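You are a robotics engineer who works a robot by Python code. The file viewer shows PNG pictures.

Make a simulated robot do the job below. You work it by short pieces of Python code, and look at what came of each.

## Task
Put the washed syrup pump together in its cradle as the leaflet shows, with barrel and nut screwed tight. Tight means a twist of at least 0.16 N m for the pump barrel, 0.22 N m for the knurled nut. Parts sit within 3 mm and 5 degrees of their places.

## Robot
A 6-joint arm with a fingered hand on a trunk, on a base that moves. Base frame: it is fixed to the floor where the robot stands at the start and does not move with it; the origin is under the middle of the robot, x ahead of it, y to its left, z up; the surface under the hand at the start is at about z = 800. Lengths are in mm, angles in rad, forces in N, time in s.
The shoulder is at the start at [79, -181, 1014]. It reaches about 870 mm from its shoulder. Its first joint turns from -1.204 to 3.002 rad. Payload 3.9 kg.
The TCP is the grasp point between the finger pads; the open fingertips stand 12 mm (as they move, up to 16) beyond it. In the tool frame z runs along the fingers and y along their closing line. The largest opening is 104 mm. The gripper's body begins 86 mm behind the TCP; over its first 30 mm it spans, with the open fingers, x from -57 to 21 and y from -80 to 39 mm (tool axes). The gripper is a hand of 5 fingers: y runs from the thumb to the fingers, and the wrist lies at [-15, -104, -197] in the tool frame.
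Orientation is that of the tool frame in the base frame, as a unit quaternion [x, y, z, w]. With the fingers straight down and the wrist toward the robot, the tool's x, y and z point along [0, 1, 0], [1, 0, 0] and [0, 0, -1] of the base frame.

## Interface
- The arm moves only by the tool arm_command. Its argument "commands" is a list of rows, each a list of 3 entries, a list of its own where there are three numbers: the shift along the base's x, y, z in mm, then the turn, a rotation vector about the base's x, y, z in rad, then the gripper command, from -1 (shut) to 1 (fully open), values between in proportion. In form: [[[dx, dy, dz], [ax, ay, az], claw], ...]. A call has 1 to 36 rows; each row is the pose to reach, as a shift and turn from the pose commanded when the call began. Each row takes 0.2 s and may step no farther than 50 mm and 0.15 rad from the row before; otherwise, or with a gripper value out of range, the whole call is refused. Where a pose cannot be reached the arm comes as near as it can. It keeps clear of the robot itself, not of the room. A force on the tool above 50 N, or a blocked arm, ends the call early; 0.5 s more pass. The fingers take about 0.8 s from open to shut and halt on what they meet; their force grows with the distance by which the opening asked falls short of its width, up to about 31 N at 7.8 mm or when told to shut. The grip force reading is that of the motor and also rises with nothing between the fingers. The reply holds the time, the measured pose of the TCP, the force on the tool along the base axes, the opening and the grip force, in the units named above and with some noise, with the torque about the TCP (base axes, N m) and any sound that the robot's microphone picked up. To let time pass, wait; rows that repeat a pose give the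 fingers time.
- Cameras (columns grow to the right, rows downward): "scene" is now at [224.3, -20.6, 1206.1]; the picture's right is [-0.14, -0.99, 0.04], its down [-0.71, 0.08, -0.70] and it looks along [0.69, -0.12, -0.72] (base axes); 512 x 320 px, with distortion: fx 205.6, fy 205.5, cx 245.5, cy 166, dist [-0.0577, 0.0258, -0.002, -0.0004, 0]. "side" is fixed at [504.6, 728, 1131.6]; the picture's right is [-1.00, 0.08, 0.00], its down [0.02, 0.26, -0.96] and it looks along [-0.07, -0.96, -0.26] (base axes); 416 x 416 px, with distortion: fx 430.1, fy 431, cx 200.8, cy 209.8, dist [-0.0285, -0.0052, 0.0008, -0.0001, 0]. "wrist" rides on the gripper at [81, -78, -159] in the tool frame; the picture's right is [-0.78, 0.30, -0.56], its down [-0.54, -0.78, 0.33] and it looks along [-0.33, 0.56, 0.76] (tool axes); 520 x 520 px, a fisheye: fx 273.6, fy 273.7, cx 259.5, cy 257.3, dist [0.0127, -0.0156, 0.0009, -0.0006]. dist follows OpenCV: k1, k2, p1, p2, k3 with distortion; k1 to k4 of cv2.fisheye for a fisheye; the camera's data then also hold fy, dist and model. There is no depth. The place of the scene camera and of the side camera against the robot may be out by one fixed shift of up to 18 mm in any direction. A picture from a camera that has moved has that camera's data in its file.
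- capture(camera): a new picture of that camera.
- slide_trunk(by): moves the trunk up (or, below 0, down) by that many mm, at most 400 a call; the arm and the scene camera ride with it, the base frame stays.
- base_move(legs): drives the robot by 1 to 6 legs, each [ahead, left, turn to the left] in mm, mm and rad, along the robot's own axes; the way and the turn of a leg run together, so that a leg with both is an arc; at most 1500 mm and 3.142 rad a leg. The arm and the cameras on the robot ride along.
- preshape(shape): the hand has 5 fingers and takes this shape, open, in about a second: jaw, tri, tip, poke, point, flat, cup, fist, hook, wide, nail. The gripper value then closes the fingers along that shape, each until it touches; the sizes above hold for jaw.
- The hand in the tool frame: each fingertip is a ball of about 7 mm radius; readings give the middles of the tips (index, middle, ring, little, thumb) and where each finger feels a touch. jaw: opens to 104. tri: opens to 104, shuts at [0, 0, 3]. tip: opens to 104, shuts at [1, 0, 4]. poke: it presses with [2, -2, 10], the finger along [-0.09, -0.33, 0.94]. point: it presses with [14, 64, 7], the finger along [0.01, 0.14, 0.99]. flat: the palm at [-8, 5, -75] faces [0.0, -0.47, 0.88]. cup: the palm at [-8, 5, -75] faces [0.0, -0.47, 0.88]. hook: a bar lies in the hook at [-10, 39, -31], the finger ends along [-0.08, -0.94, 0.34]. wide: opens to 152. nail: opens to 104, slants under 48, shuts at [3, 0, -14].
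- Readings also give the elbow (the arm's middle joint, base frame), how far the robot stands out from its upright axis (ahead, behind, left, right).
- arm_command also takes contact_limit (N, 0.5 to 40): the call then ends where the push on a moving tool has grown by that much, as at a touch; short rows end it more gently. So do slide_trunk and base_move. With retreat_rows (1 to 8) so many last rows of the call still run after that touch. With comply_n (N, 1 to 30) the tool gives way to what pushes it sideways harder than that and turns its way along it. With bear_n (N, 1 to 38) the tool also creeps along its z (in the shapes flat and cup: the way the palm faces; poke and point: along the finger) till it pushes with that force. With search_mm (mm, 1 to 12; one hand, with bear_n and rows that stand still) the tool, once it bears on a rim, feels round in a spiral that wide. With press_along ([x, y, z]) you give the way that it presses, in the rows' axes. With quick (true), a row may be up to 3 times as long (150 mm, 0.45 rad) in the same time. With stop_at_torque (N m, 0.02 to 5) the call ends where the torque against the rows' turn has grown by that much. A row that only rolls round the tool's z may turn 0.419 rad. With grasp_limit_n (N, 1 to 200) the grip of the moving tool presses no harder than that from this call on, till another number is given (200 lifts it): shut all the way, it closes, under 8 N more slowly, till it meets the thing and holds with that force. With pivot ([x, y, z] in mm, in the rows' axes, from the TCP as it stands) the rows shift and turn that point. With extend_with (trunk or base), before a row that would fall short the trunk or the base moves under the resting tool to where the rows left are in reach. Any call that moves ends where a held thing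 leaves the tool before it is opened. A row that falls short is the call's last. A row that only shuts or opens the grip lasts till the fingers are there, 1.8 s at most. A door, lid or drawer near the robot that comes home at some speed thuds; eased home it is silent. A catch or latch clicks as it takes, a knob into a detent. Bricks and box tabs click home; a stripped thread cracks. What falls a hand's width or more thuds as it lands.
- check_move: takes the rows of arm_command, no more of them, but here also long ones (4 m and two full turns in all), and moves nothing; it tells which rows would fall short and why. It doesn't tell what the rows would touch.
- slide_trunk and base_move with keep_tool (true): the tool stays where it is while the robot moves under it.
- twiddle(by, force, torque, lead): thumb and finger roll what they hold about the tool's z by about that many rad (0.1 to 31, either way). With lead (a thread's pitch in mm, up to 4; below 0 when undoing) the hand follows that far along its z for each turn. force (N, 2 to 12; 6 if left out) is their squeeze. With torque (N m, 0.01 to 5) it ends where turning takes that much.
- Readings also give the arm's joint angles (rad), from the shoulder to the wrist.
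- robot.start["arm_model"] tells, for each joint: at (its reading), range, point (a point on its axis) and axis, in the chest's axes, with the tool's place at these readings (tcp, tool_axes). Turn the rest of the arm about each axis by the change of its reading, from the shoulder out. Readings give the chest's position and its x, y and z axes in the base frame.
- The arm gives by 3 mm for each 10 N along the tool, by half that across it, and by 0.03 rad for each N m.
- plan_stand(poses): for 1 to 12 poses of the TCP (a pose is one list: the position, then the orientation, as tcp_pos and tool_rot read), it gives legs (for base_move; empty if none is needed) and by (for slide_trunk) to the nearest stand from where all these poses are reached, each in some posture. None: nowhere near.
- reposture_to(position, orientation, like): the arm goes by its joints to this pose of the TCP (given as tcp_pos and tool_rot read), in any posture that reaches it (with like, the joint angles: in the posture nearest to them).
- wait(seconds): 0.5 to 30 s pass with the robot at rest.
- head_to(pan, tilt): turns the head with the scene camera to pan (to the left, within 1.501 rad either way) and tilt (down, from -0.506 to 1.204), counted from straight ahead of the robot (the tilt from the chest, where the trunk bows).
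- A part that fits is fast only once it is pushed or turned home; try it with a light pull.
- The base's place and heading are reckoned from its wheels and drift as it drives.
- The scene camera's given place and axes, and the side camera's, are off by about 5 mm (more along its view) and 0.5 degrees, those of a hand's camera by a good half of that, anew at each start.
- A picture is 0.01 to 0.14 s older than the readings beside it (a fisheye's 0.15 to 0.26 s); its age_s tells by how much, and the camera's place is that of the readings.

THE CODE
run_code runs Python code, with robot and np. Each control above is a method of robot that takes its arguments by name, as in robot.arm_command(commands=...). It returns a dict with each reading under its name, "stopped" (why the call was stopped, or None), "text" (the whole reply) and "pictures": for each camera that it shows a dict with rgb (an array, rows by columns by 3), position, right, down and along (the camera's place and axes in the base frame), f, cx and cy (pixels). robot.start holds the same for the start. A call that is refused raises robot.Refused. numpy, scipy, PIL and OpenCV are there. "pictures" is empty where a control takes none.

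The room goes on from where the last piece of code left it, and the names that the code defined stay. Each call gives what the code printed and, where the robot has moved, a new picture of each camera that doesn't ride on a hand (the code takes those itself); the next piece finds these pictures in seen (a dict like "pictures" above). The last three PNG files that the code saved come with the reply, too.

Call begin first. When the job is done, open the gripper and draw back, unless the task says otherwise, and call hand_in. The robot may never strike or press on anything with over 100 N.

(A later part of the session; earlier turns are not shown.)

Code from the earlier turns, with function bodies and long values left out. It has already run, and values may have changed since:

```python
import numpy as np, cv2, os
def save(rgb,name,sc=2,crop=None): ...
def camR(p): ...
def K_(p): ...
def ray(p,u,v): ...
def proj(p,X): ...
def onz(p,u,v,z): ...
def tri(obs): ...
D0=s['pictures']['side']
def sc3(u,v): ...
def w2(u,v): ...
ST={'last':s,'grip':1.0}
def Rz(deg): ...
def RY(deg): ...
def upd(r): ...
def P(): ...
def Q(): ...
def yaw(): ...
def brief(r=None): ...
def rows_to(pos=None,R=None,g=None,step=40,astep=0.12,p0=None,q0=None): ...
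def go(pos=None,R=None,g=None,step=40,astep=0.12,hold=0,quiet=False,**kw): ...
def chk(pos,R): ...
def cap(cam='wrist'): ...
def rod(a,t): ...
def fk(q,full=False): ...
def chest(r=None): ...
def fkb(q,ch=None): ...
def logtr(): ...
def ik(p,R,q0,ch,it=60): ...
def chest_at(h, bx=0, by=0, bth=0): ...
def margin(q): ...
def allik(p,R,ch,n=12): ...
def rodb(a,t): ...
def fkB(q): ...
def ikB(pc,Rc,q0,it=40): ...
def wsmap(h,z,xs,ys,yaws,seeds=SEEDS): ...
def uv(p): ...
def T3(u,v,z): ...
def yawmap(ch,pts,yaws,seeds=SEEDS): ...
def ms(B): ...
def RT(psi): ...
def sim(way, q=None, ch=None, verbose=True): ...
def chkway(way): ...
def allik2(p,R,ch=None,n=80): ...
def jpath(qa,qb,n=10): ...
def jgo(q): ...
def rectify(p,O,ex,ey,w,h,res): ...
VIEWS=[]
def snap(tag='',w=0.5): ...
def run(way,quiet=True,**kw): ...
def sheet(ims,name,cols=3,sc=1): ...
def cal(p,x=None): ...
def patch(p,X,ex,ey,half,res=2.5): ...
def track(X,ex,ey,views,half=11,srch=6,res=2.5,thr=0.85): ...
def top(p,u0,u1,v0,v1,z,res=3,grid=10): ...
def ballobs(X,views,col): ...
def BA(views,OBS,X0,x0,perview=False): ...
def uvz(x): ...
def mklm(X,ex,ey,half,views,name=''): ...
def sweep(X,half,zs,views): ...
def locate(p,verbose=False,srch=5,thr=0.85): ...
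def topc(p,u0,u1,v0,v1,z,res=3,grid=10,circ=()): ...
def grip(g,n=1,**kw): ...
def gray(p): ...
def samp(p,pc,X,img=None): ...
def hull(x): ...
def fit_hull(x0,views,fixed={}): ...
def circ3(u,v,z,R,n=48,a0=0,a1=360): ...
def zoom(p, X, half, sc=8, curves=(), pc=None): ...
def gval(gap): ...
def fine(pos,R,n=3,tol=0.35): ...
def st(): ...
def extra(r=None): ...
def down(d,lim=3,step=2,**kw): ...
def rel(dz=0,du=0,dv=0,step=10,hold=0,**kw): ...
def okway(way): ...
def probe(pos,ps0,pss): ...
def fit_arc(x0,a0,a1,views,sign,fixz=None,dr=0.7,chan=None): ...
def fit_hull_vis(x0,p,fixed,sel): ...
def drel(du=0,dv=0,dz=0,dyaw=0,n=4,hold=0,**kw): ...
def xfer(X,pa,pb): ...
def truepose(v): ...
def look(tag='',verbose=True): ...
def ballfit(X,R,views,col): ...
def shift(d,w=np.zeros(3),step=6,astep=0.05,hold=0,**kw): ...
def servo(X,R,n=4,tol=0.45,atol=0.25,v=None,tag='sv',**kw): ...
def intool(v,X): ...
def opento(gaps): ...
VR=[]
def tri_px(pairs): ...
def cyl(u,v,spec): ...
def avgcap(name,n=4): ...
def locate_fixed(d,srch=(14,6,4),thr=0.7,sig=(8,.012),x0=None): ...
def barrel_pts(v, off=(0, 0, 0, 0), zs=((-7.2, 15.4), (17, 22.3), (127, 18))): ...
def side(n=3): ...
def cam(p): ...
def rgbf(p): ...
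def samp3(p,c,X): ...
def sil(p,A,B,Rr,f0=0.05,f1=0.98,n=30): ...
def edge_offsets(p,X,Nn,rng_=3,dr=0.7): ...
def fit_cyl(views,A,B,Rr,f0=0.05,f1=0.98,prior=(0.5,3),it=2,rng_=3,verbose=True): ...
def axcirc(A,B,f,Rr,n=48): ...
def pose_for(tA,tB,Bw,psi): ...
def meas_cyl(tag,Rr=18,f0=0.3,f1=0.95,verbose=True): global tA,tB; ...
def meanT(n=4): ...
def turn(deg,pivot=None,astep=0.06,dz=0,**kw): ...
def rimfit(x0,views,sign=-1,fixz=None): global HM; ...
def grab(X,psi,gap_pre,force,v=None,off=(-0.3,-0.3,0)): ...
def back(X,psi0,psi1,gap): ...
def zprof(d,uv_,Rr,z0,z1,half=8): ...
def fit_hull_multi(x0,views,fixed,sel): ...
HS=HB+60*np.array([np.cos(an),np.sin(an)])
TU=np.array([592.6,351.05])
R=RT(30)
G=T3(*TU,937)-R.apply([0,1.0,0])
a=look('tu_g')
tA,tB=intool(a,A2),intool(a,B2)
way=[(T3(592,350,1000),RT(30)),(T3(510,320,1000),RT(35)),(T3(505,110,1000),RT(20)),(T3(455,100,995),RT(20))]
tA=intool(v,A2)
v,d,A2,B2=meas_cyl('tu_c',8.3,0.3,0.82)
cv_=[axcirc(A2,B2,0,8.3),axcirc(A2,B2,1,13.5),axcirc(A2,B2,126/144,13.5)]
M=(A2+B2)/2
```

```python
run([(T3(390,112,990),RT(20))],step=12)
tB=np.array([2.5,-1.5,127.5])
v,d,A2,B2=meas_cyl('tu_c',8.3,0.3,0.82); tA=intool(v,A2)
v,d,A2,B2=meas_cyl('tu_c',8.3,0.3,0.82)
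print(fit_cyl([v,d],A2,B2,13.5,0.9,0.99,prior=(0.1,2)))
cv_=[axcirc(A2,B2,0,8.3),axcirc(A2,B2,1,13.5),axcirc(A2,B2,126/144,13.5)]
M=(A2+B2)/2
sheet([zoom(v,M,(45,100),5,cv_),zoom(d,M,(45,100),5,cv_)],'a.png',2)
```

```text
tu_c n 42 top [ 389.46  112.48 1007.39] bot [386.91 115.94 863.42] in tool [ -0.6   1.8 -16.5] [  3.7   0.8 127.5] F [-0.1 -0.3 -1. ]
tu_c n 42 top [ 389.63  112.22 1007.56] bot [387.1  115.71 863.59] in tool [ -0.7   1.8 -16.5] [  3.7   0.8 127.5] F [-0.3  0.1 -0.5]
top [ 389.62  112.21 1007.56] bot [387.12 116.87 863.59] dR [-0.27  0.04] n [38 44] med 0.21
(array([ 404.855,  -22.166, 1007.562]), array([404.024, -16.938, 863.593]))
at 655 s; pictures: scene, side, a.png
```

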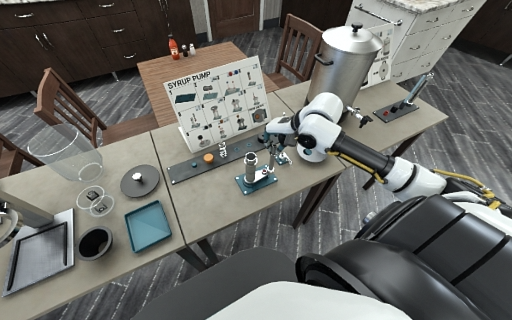

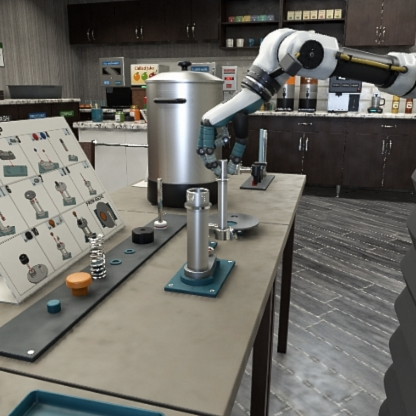

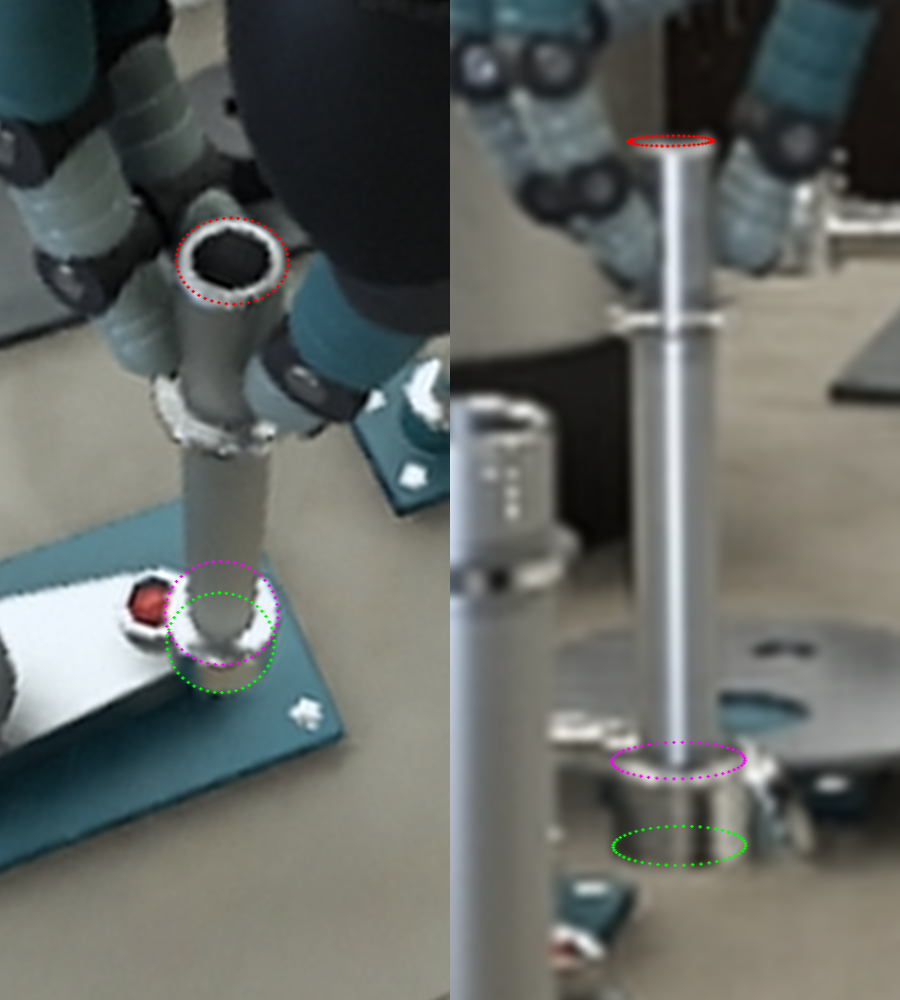

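```python
print(ST['last']['joint angles'])
tA=np.array([-0.4,1.8,-16.5]); tB=np.array([4.0,0.8,127.5])
X,R=pose_for(tA,tB,T3(*HS,858),20)
sim([(X,R)]); v=servo(X,R,v=v,contact_limit=3,n=2); print(ST['last']['joint angles'])
X,R=pose_for(tA,tB,T3(*HS,848),20)
v=servo(X,R,v=v,contact_limit=3,n=3)
d=side(); A2,B2=v['T']+v['R'].apply(tA),v['T']+v['R'].apply(tB)
fit_cyl([v],A2,B2,8.3,0.3,0.82,prior=(0.3,1)); fit_cyl([v],A2,B2,13.5,0.9,0.99,prior=(0.3,1))
cv_=[axcirc(A2,B2,1,13.5),axcirc(A2,B2,126/144,13.5),circ3(*HS,831,10)[0]]
sheet([zoom(v,T3(*HS,855),35,9,cv_),zoom(d,T3(*HS,855),35,9,cv_)],'a.png',2)
```

```text
[-0.197, 1.011, 0.0, 2.19, 0.88, -1.08, 0.183]
ok q [-0.04   0.751  2.124  0.766 -1.277  0.025] min margin 0.36
servo 1 n 41 err [ 0.43  0.04 -0.05] rot [-0.07  0.2   0.03] F [ 0.1 -0.3 -1. ]
[-0.035, 0.747, 0.0, 2.135, 0.759, -1.293, 0.031]
servo 2 n 40 err [0.48 0.17 0.07] rot [-0.07 -0.23  0.07] F [-0.   0.4 -0.8]
top [412.79 125.09 992.14] bot [413.74 125.14 848.07] dR [0.06] n [57] med 0.08
top [412.77 125.01 992.14] bot [413.39 124.39 848.07] dR [-0.68] n [60] med 0.4
at 662 s; pictures: scene, side, a.png
```

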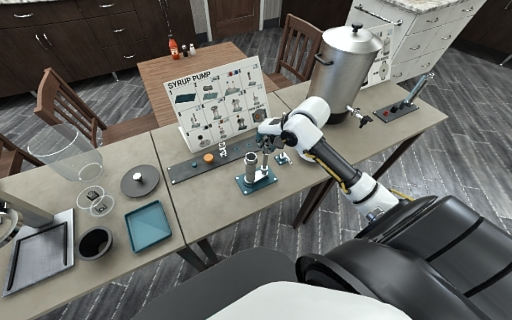

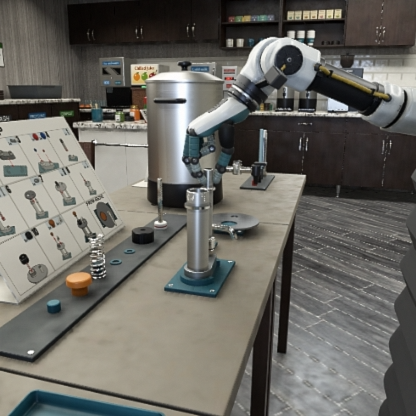

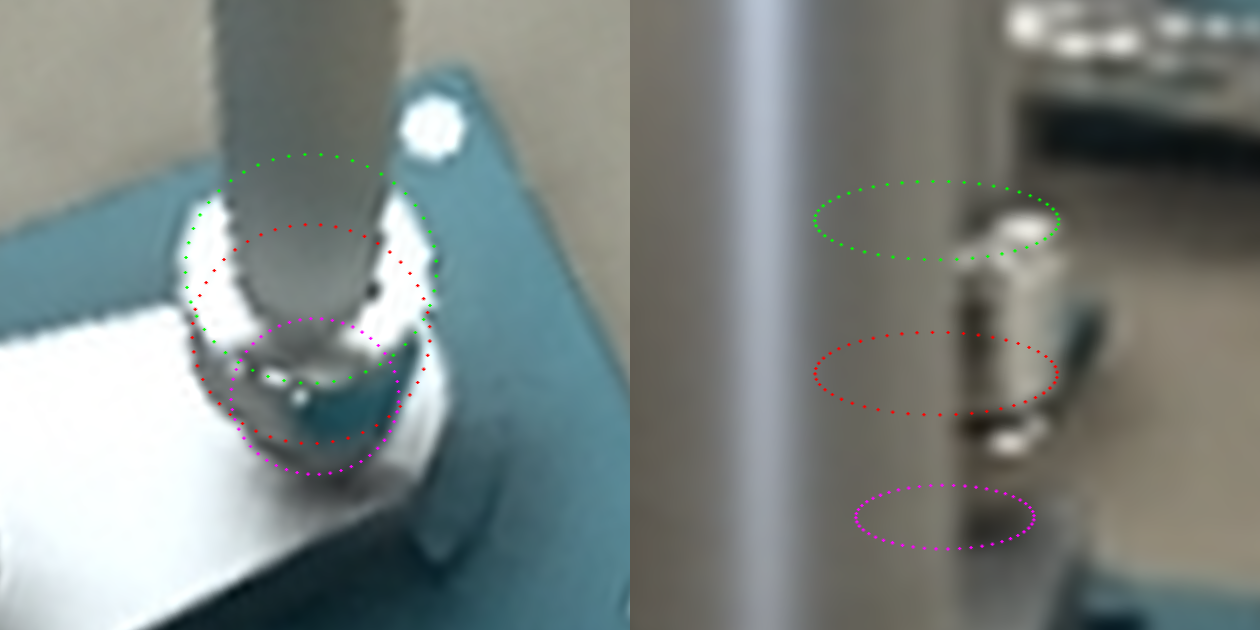

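```python
def held(tag=''):
    v=look(tag,False); A,B=v['T']+v['R'].apply(tA),v['T']+v['R'].apply(tB)
    print(tag,'top',np.round(uvz(A),2),'bot',np.round(uvz(B),2),'F',np.round(uvz(np.array(ST['last']['mean force'])),1)); return v,A,B
drel(du=-0.9,dv=-0.1,dz=-2,n=2,contact_limit=3); v,A2,B2=held()
r=down(18,lim=3,step=1.0); v,A2,B2=held()
d=side(); fit_cyl([v],A2,B2,8.3,0.3,0.82,prior=(0.3,1))
cv_=[axcirc(A2,B2,1,13.5),axcirc(A2,B2,126/144,13.5),circ3(*HS,831,10)[0]]
sheet([zoom(v,T3(*HS,845),35,9,cv_),zoom(d,T3(*HS,845),35,9,cv_)],'a.png',2)
```

```text
uvz [410.4 124.6 973.7] psi 20.0 tilt [ 1.2 -1.6] F [ 0.2  0.1 -2.4] T [-0.    0.04  0.  ] gap 7.2 gf 14.1 stop None
 top [411.76 125.   990.53] bot [412.36 124.78 846.46] F [ 0.2 -0.3 -1. ]
uvz [410.9 126.1 958.5] psi 20.0 tilt [ 1.1 -1.7] F [ 0.6 -0.5 -1.3] T [-0.02 -0.01  0.05] gap 7.2 gf 13.8 stop stopped in row 17: the force on the tool changed by as much as was asked; the commanded pose now lies on the row's line, as far along as the tool got
 top [411.99 124.9  976.35] bot [412.41 124.63 832.28] F [-0.1 -0.4 -1.2]
top [412.01 125.03 976.35] bot [412.75 124.61 832.28] dR [0.07] n [55] med 0.12
at 668 s; pictures: scene, side, a.png
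```

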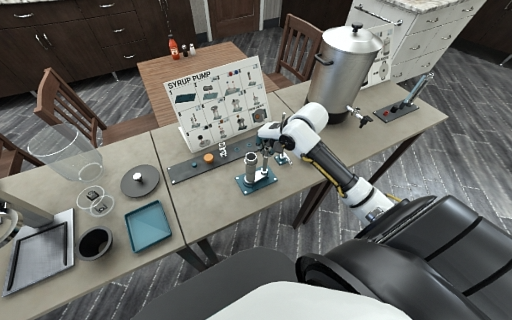

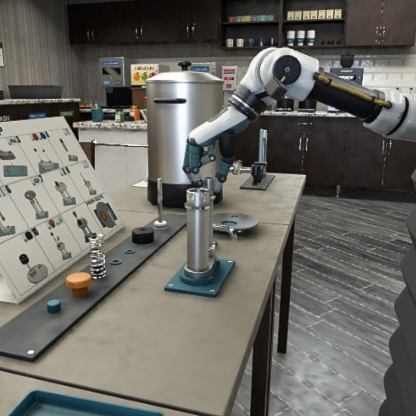

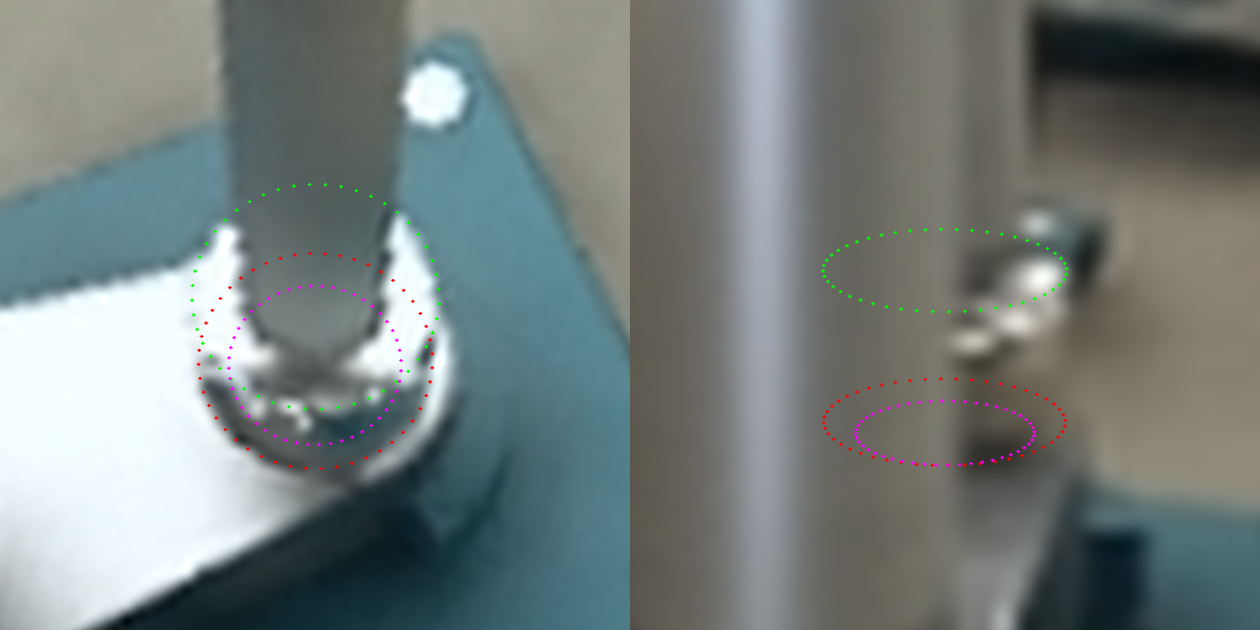

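```python
for i in range(3):
    drel(dz=-1.5,n=2,hold=1); v,A2,B2=held()
    if 'sound' in ST['last']['text']: extra()
    if ST['last']['mean force'][2]>6: break
extra()
```

```text
uvz [409.8 124.8 959.2] psi 20.0 tilt [ 1.4 -1.7] F [-0.5 -0.7  3.6] T [-0.05 -0.03 -0.02] gap 7.2 gf 13.8 stop None
 top [411.22 125.11 976.56] bot [411.86 124.83 832.49] F [ 0.1 -0.6  2.6]
uvz [411.4 123.7 958.3] psi 19.9 tilt [ 1.4 -1.7] F [ 1.2 -1.6  4.2] T [-0.02 -0.04 -0.06] gap 7.3 gf 14.7 stop None
 top [411.9  124.32 975.93] bot [412.87 123.86 831.87] F [ 0.4 -1.4  4.7]
uvz [411.5 123.8 958.2] psi 20.0 tilt [ 1.5 -1.7] F [ 0.5 -2.   6.2] T [ 0.01 -0.04 -0.02] gap 7.3 gf 13.5 stop None
 top [411.93 124.46 975.78] bot [413.14 123.95 831.71] F [ 0.6 -2.1  6.6]
mean force: [-0.14, -2.13, 6.56]
fingertips: [[8.5, 11.1, 4.8], [-9.3, 9.9, 3.1], [-24.6, -3.0, -64.8], [-36.5, -5.9, -70.7], [-0.1, -11.5, 2.9]]
touch: [[5.5, 8.3, 3.6], [-5.2, 6.7, 5.9], -, -, [1.2, -7.1, 2.7]]
at 672 s; pictures: scene, side
```

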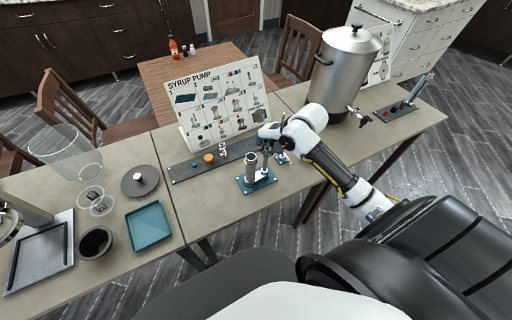

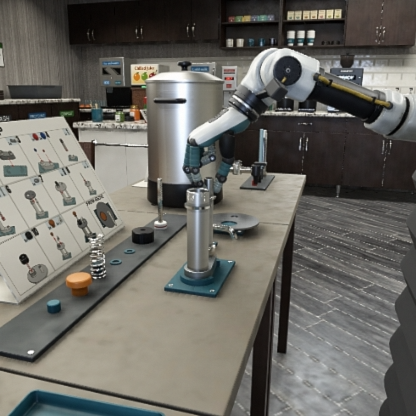

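```python
drel(dz=3,n=2,hold=1)
opento([20,28,34,34]); 
rel(dz=45,step=10)
run([(T3(425,110,1005),RT(0))]); a=look('f1'); run([(T3(440,150,1005),RT(50))]); b=look('f2'); run([(T3(450,170,1005),RT(85))]); c=look('f3')
TT=rimfit([*HS,975,5.6],[a,b,c]); print(TT); TOP=rimfit([416,184.5,965.3,15.45],[a,b,c]); print(TOP)
d=side(); cv_=cyl(TT[0],TT[1],[(975,8.3),(941,13)])+cyl(TOP[0],TOP[1],[(965.3,15.5),(941.3,22.3)])
sheet([zoom(x,T3(414,158,950),55,7,cv_) for x in (a,b,c,d)],'a.png',2)
```

```text
uvz [411.4 123.7 958.4] psi 20.0 tilt [ 1.4 -1.7] F [ 0.9 -0.3  3.3] T [-0.01 -0.06 -0.05] gap 7.3 gf 14.8 stop None
uvz [411.2 123.4 958.4] psi 20.0 tilt [ 1.3 -1.6] F [ 0.1 -0.   0.1] T [ 0.04  0.01 -0.06] gap 32.1 gf 0.1 stop None
mean force: [0.09, -0.05, 0.06]
fingertips: [[7.8, 24.1, 3.6], [-8.5, 23.7, 4.2], [-24.9, -6.6, -55.9], [-36.8, -8.1, -62.6], [0.0, -25.7, 3.1]]
joints allow a turn about the tool's z of: [2.094, -1.396]
uvz [ 411.2  125.4 1003.6] psi 20.0 tilt [ 1.3 -1.6] F [ 0.3  0.5 -0.3] T [-0.02 -0.04  0.  ] gap 32.2 gf 0.1 stop None
f1 n 51 true uvz [ 424.01  109.04 1004.6 ] psi -0.25 tilt [0.06 0.01] read [ 424.   109.5 1004.1] F [-0.4  0.1  0.2]
f2 n 12 true uvz [ 440.63  149.53 1005.17] psi 50.14 tilt [-0.24 -0.03] read [ 440.7  150.7 1004.5] F [0.3 0.4 0. ]
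f3 n 18 true uvz [ 450.27  169.08 1005.61] psi 85.08 tilt [-0.29  0.23] read [ 449.  169. 1005.] F [-0.  -0.3  0.1]
[412.842 124.085 975.6     5.829]
[416.604 184.363 964.567  15.685]
at 683 s; pictures: scene, side, a.png
```

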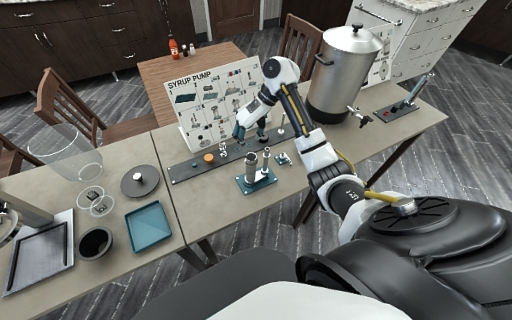

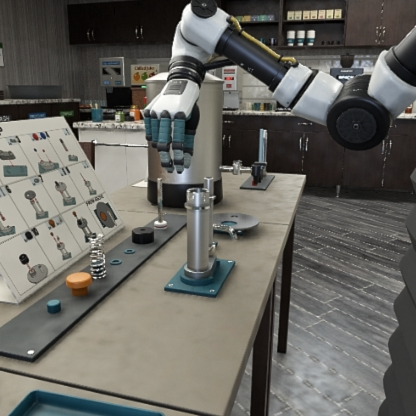

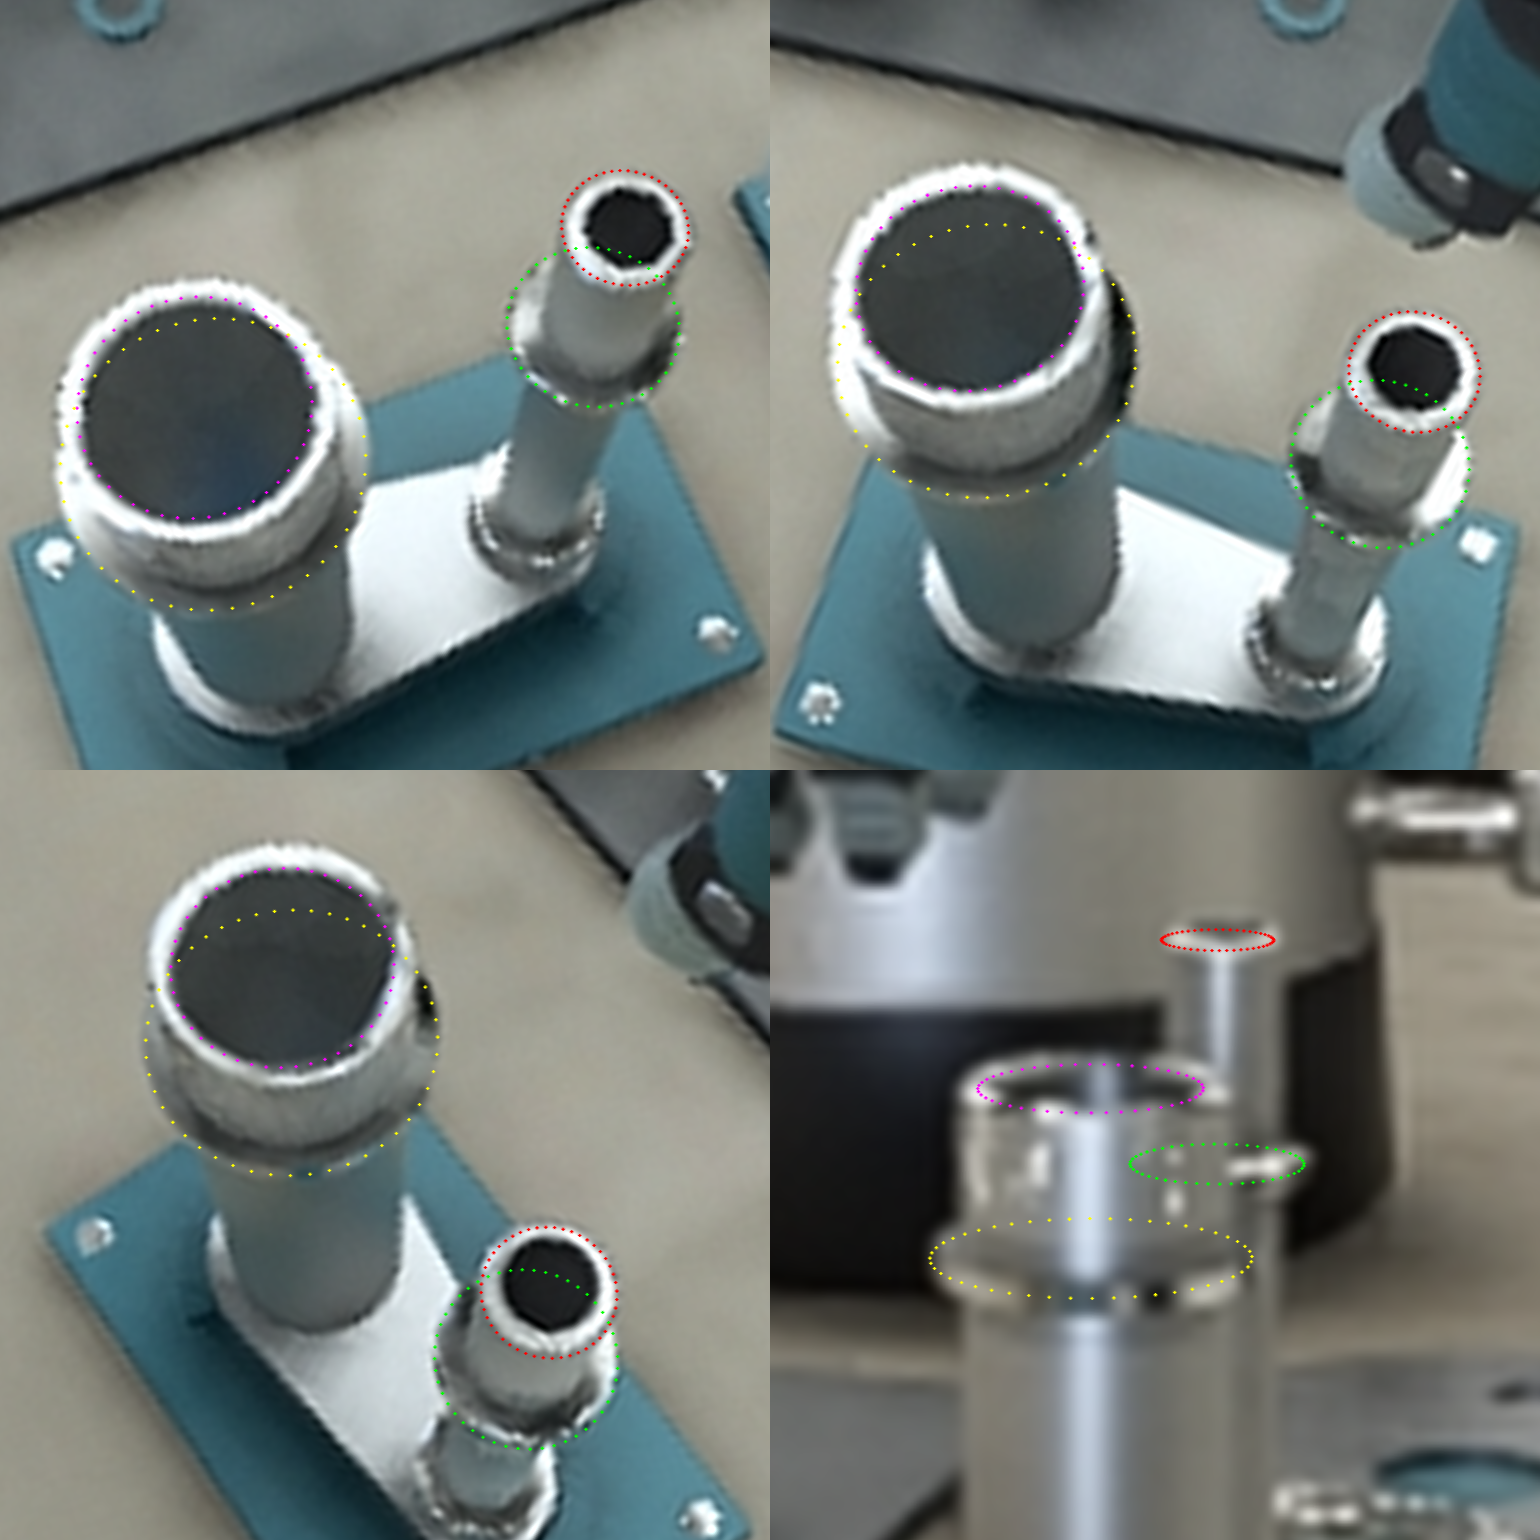

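```python
vs=[VR[i] for i in (3,4,5,6,7)]+[VIEWS[0],VIEWS[2]]
k=0.95
print(tri_px([(VR[3],(1651-1482)/k,330/k),(VR[5],(632-494)/k,(898-494)/k),(VR[6],(1126-988)/k,(926-494)/k),(VR[7],(1624-1482)/k,(896-494)/k)]))
print(tri_px([(VR[5],(679-494)/k,(905-494)/k),(VR[6],(1172-988)/k,(927-494)/k),(VR[7],(1661-1482)/k,(919-494)/k)]))
b0=tri_px([(VR[3],(1651-1482)/k,330/k),(VR[5],(632-494)/k,(898-494)/k),(VR[6],(1126-988)/k,(926-494)/k),(VR[7],(1624-1482)/k,(896-494)/k)])[0]
LB=fit_arc([*b0,19],0,360,vs,-1); print('big',LB)
sheet([topc(x,335,490,-200,-40,LB[2],4) for x in (VR[3],VR[5],VR[7])]+[cv2.resize(zoom(x,T3(412,-120,820),(80,77.5),4),(640,620)) for x in (VIEWS[5],VR[1],D0)],'a.png',3)
```

```text
(array([414.724, -95.077, 828.253]), [1.0, 1.3, 0.5, 0.8])
(array([ 411.877, -156.405,  827.336]), [0.5, 0.4, 0.1])
big [414.211 -96.159 827.541  19.202]
at 683 s; pictures: a.png
```

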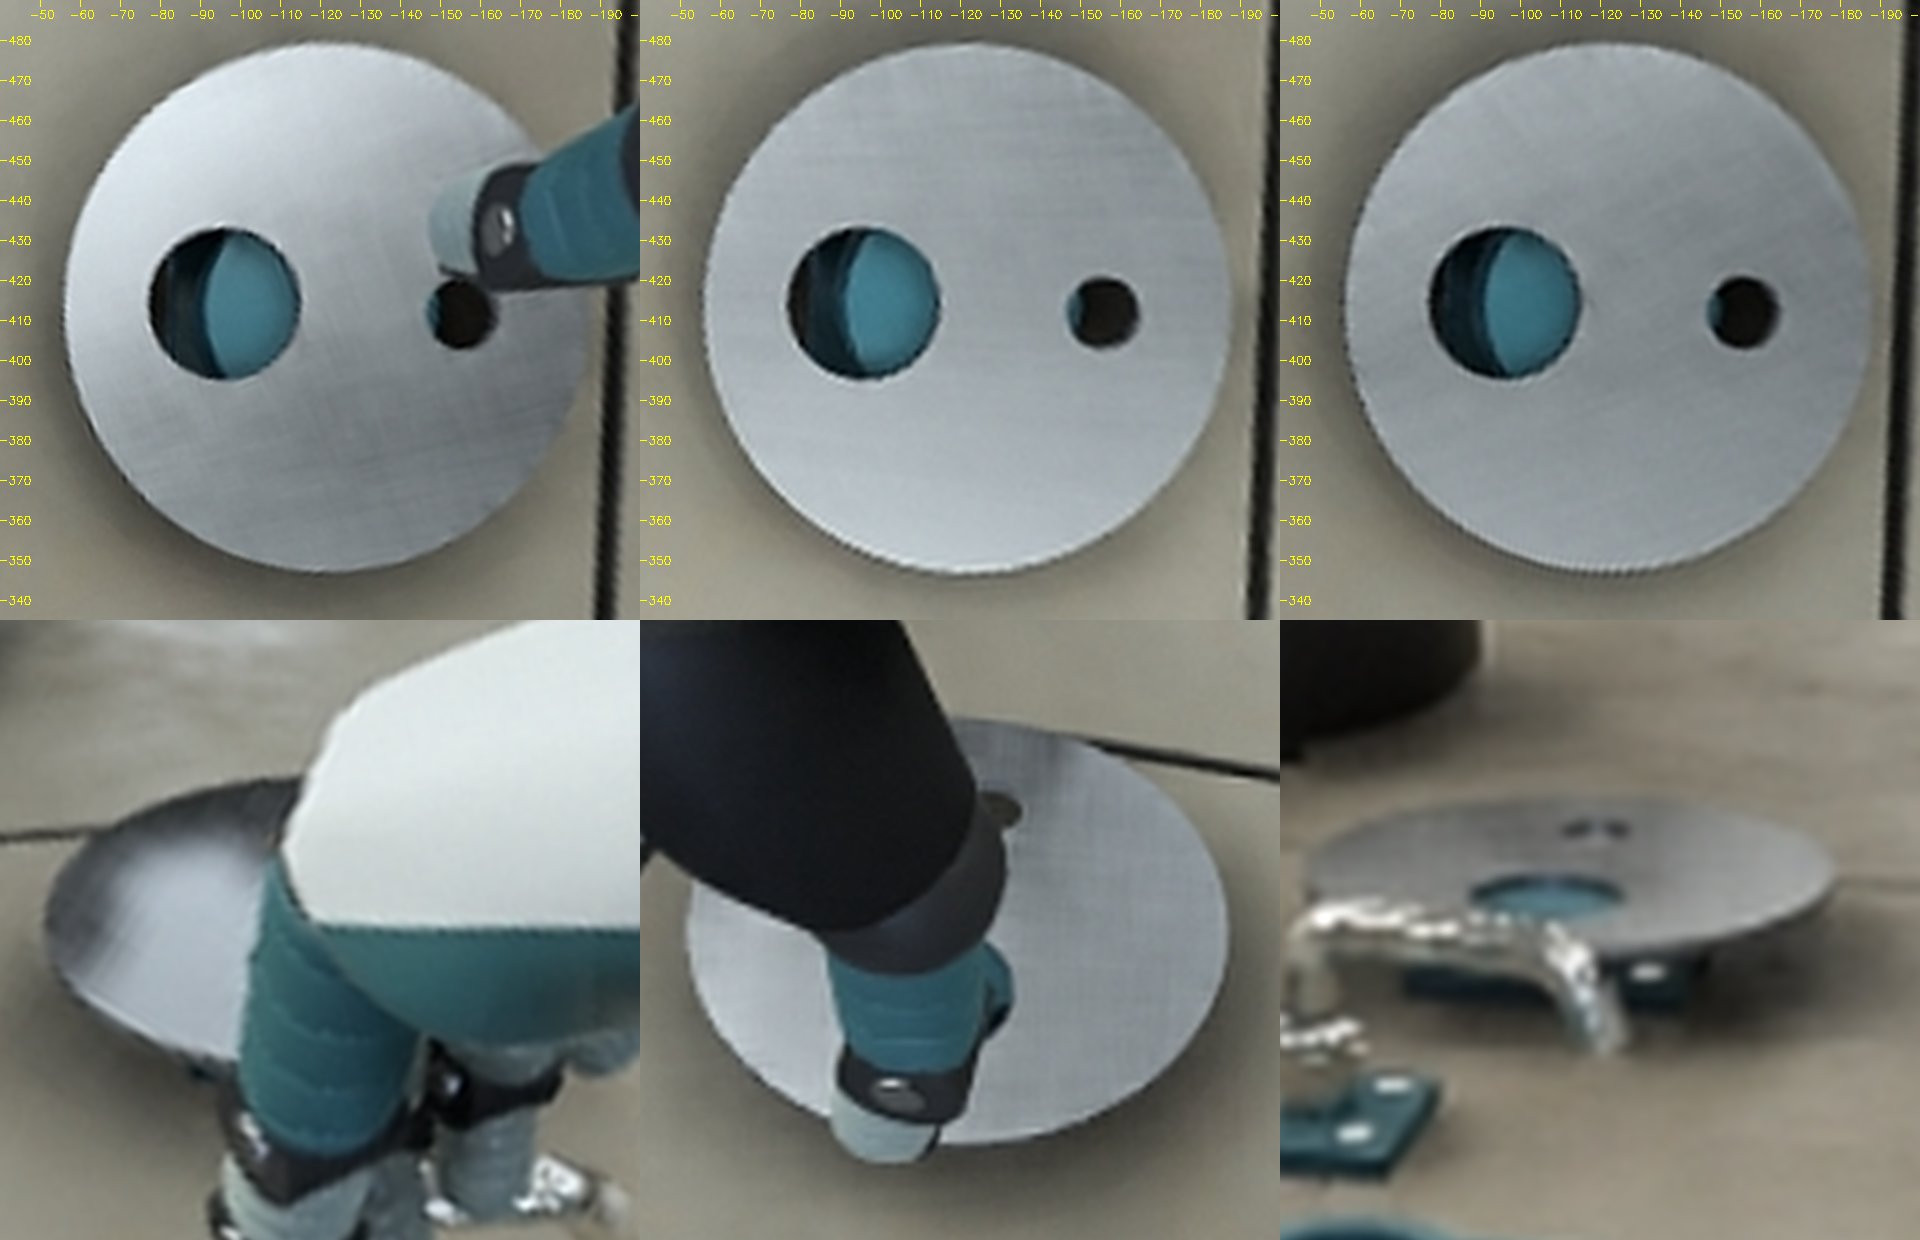

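```python
LC=fit_arc([413.2,-122,828,66],0,360,vs,1); LS=fit_arc([411.9,-156.2,828,9.2],0,360,vs[1:],-1); print(LC,LS)
run([(T3(470,130,1020),RT(40)),(T3(480,20,1000),RT(0))])
r=upd(robot.preshape(shape='wide')); ims=[]
for g in [1,0.9,0.8,0.72,0.64,0.5]:
    r=grip(g,2); print(' ',g,r['finger_gap'],r['gripper_force'],r['fingertips'])
    if g in (1,0.72,0.5): ims.append(zoom(side(),P()+[0,0,45],(105,75),3))
grip(1)
sheet(ims,'a.png',3)
```

```text
[ 413.18  -122.078  827.597   65.987] [ 411.713 -155.895  827.543    8.829]
  1 151.6 0.1 [[6.4, 81.8, -14.3], [-11.2, 82.3, -13.8], [-27.8, 83.7, -18.0], [-45.1, 75.6, -36.4], [-0.1, -83.4, -14.4]]
  0.9 144.3 0.0 [[6.1, 79.4, -10.5], [-11.4, 78.5, -10.4], [-26.3, 79.5, -13.0], [-44.0, 74.8, -33.2], [-0.7, -79.2, -10.8]]
  0.8 140.2 0.0 [[5.7, 73.1, -8.4], [-10.3, 75.2, -6.8], [-27.1, 76.6, -10.1], [-43.5, 72.1, -30.9], [0.4, -75.7, -8.1]]
  0.72 129.7 0.0 [[6.3, 71.3, -4.9], [-11.1, 72.2, -4.0], [-27.4, 73.6, -7.4], [-42.4, 67.6, -27.5], [-0.5, -72.9, -6.9]]
  0.64 124.6 0.0 [[5.5, 68.5, -3.1], [-10.9, 68.4, -1.9], [-27.4, 69.8, -6.1], [-43.1, 67.0, -26.1], [0.5, -69.6, -4.0]]
  0.5 114.8 0.1 [[5.3, 64.6, -0.5], [-11.0, 64.6, 1.1], [-27.1, 64.4, -2.0], [-43.4, 62.0, -21.7], [-0.1, -65.2, -0.8]]
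at 696 s; pictures: scene, side, a.png
```

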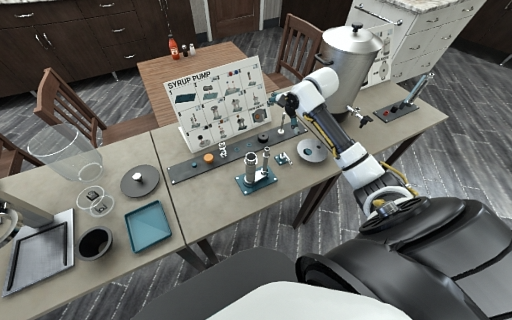

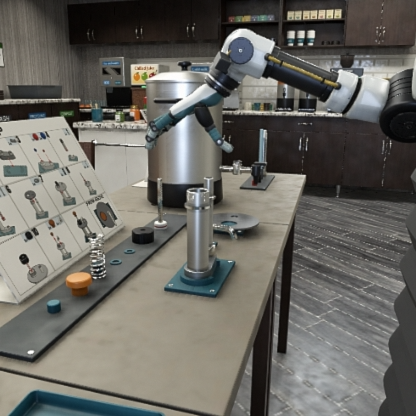

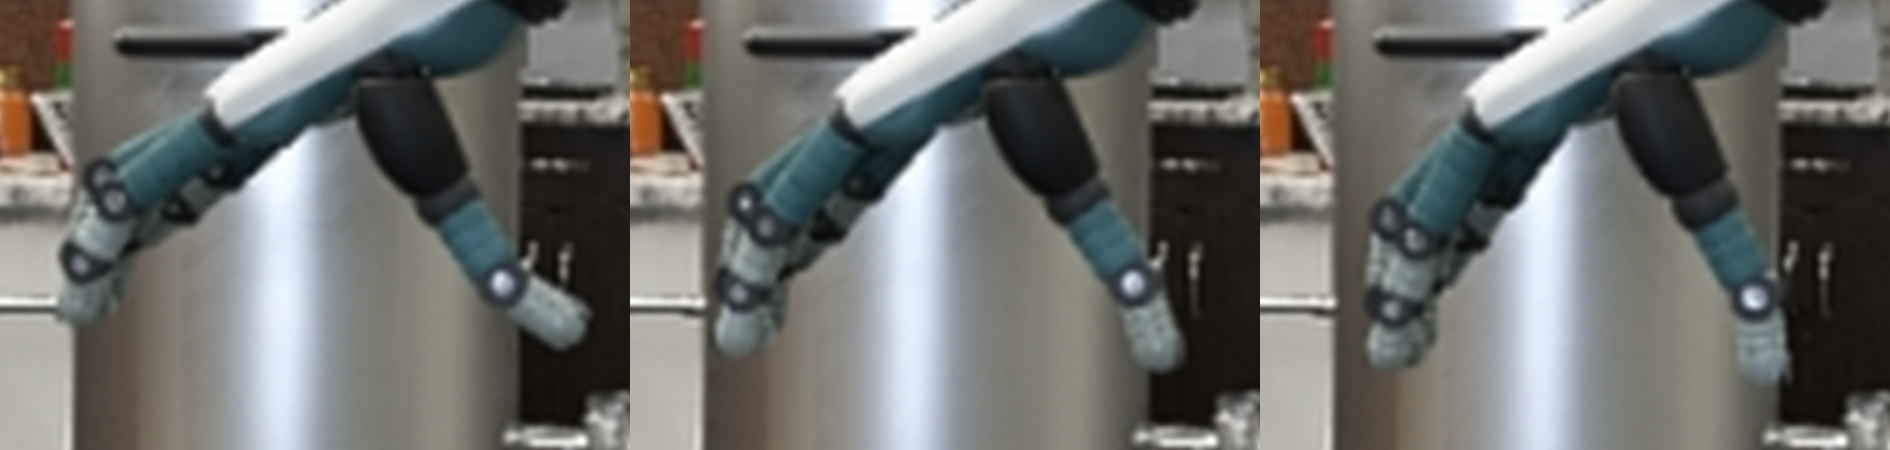

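```python
R=RT(-2.4); G=T3(LC[0],LC[1],817)-R.apply([-4,0,0])
R2=RT(-3.6)
way=[(T3(470,-80,900),R),(G+[0,0,60],R),(G,R),(G+[0,0,60],R),(T3(460,-60,890),R),(T3(465,25,900),R2),(T3(465,30,990),R2),(T3(440,120,990),R2),(T3(414,162,990),R2),(T3(414,162,934),R2)]
sim(way); print(okway(way))
run(way[:2],step=25)
v=servo(G+[0,0,30],R,n=2,contact_limit=3)
v=servo(G,R,v=v,n=3,contact_limit=3); extra()
sheet([cv2.resize(v['rgb'][130:480,110:460],(700,700),interpolation=cv2.INTER_CUBIC),zoom(side(),G+[0,0,20],100,3.5)],'a.png',2)
```

```text
ok q [ 0.241  0.763  1.315  0.839 -0.985 -0.169] min margin 0.78
ok q [ 0.038  0.91   1.332  1.042 -0.826 -0.208] min margin 1.07
ok q [ 0.147  0.776  1.111  1.027 -0.776 -0.408] min margin 1.08
ok q [ 0.038  0.91   1.332  1.042 -0.826 -0.208] min margin 1.16
ok q [ 0.163  0.752  1.402  0.799 -0.966 -0.097] min margin 1.04
ok q [ 0.113  0.604  1.637  0.545 -1.094  0.105] min margin 0.88
ok q [ 0.147  0.742  1.836  0.635 -1.281  0.241] min margin 0.68
ok q [ 0.105  0.483  2.058  0.379 -1.479  0.268] min margin 0.46
ok q [ 0.06   0.321  2.177  0.233 -1.573  0.226] min margin 0.34
ok q [-0.013  0.272  2.065  0.183 -1.396  0.181] min margin 0.37
every row is in reach
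servo 1 n 9 err [-0.26 -0.17  0.04] rot [-0.    0.26 -0.14] F [0.1 0.6 0.2]
servo 2 n 8 err [-0.6   0.49 -0.49] rot [-0.02  0.02 -0.27] F [ 0.3 -0.3 -0. ]
mean force: [0.23, -0.36, -0.03]
fingertips: [[6.4, 81.8, -14.4], [-10.9, 83.4, -13.2], [-27.1, 82.9, -16.3], [-44.7, 75.7, -36.1], [-0.1, -83.0, -15.6]]
at 707 s; pictures: scene, side, a.png
```

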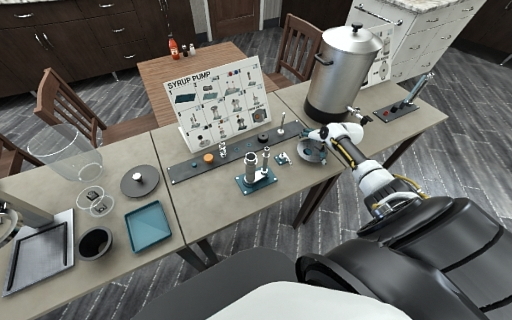

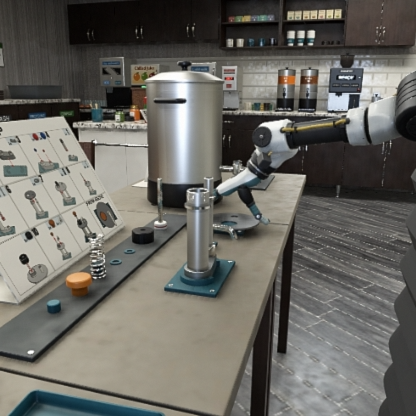

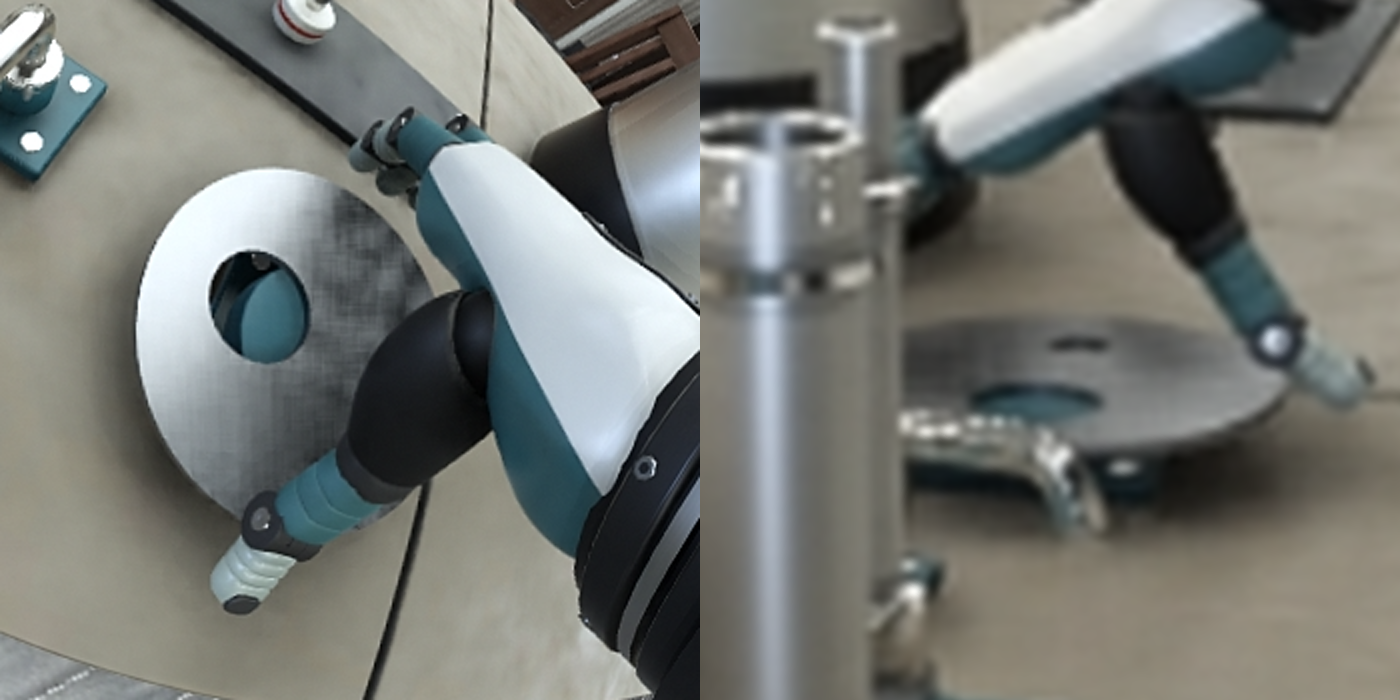

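```python
for g in [0.88,0.80,0.74]:
    r=grip(g,2,grasp_limit_n=16); st(); print(r['fingertips'],r.get('touch'))
a=look('lid_g')
sheet([cv2.resize(a['rgb'][130:480,110:460],(700,700),interpolation=cv2.INTER_CUBIC),zoom(side(),G+[0,0,20],100,3.5)],'a.png',2)
```

```text
uvz [ 413.1 -116.8  816.2] psi -2.7 tilt [0. 0.] F [-0.2 -0.1  0.1] T [-0.01  0.03  0.05] gap 143.1 gf 0.0 stop None
[[6.0, 77.7, -9.8], [-11.4, 78.4, -9.0], [-27.2, 79.0, -12.1], [-45.1, 74.1, -33.7], [0.2, -79.7, -10.7]] None
uvz [ 413.1 -117.9  816.9] psi -2.7 tilt [0.2 0. ] F [-0.2  0.1  0.4] T [ 0.02 -0.03 -0.02] gap 133.6 gf 3.4 stop None
[[6.5, 72.6, -5.9], [-11.2, 73.8, -6.6], [-27.8, 69.4, -5.6], [-43.1, 66.0, -25.7], [0.5, -70.9, -4.9]] [[6.4, 67.0, -9.1], [-9.9, 67.5, -6.8], None, None, [-1.3, -63.0, -8.9]]
uvz [ 413.5 -118.   816.7] psi -2.7 tilt [0.2 0. ] F [0.1 0.3 1. ] T [ 0.02 -0.07  0.02] gap 131.0 gf 1.3 stop None
[[6.5, 72.6, -5.9], [-10.6, 72.9, -6.7], [-27.8, 69.0, -5.4], [-43.4, 64.7, -24.9], [0.7, -71.6, -5.8]] [[6.4, 66.1, -8.8], None, [-25.8, 63.7, -7.0], None, [-0.8, -63.8, -10.6]]
lid_g n 8 true uvz [ 413.17 -117.58  817.1 ] psi -2.66 tilt [ 0.08 -0.03] read [ 413.5 -118.   816.7] F [1.1 0.5 1.1]
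at 711 s; pictures: scene, side, a.png
```

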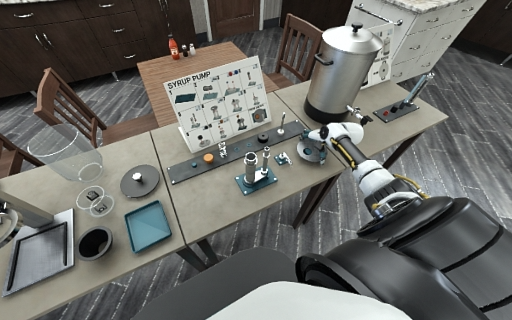

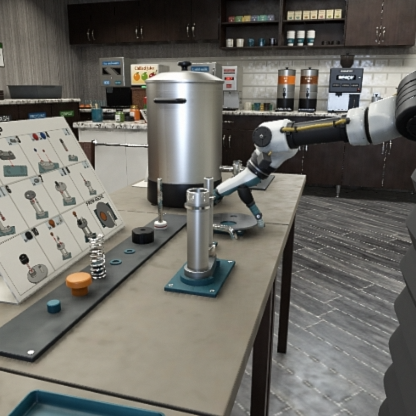

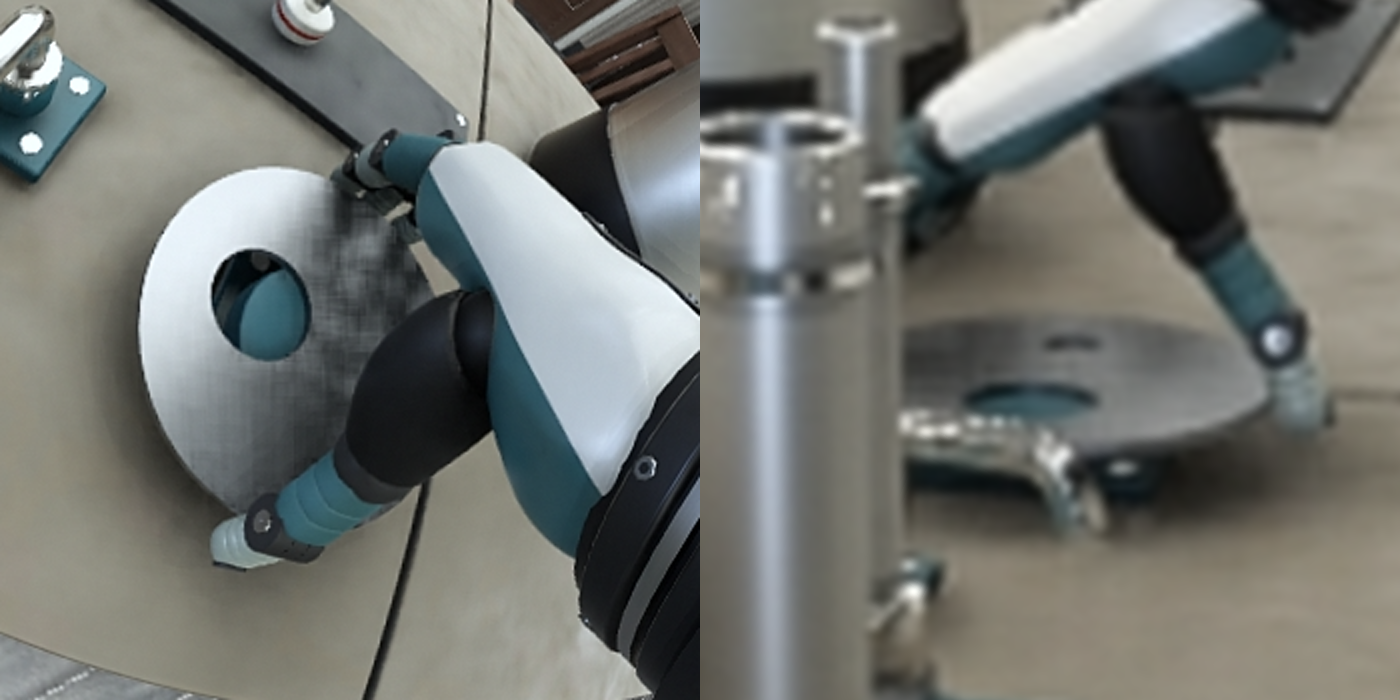

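```python
r=grip(0.58,3,grasp_limit_n=20); st(); print(r['fingertips'],r.get('touch'))
r=rel(dz=6,step=2,hold=3); print(r['fingertips'],r.get('touch'))
b=look('lid_l'); print(ST['last']['fingertips'],ST['last'].get('touch'))
sheet([cv2.resize(b['rgb'][130:480,110:460],(700,700),interpolation=cv2.INTER_CUBIC),zoom(side(),G+[0,0,20],100,3.5)],'a.png',2)
```

```text
uvz [ 412.8 -116.8  818.7] psi -2.7 tilt [0. 0.] F [-0.   0.2  2.1] T [0.02 0.03 0.  ] gap 128.2 gf 19.9 stop None
[[5.6, 71.7, -5.5], [-11.1, 72.5, -4.7], [-27.8, 69.0, -5.4], [-42.9, 63.7, -23.6], [1.3, -68.5, -3.6]] [[6.2, 67.8, -7.9], [-11.3, 66.9, -5.4], [-26.1, 64.0, -6.1], None, [0.4, -62.6, -8.0]]
uvz [ 412.3 -116.9  823.1] psi -2.7 tilt [0. 0.] F [ 0.1 -0.1 -1.4] T [-0.01  0.01 -0.03] gap 127.3 gf 20.0 stop None
[[5.8, 71.0, -5.1], [-12.0, 71.8, -4.1], [-27.8, 67.2, -3.8], [-42.9, 63.7, -23.6], [-0.8, -68.7, -3.6]] [[5.9, 67.2, -7.1], [-10.0, 66.7, -3.7], [-26.4, 64.2, -6.4], None, [-1.6, -63.2, -7.2]]
lid_l n 8 true uvz [ 412.63 -118.12  823.89] psi -2.68 tilt [0.   0.03] read [ 412.7 -117.2  824.7] F [-0.2 -0.1 -1.3]
[[5.8, 71.0, -5.1], [-12.0, 71.8, -4.1], [-27.8, 67.2, -3.8], [-42.9, 63.7, -23.6], [1.2, -69.4, -4.6]] [[5.4, 65.8, -7.0], [-9.9, 67.3, -4.5], [-26.3, 63.2, -6.8], None, [0.2, -64.1, -7.7]]
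at 715 s; pictures: scene, side, a.png
```

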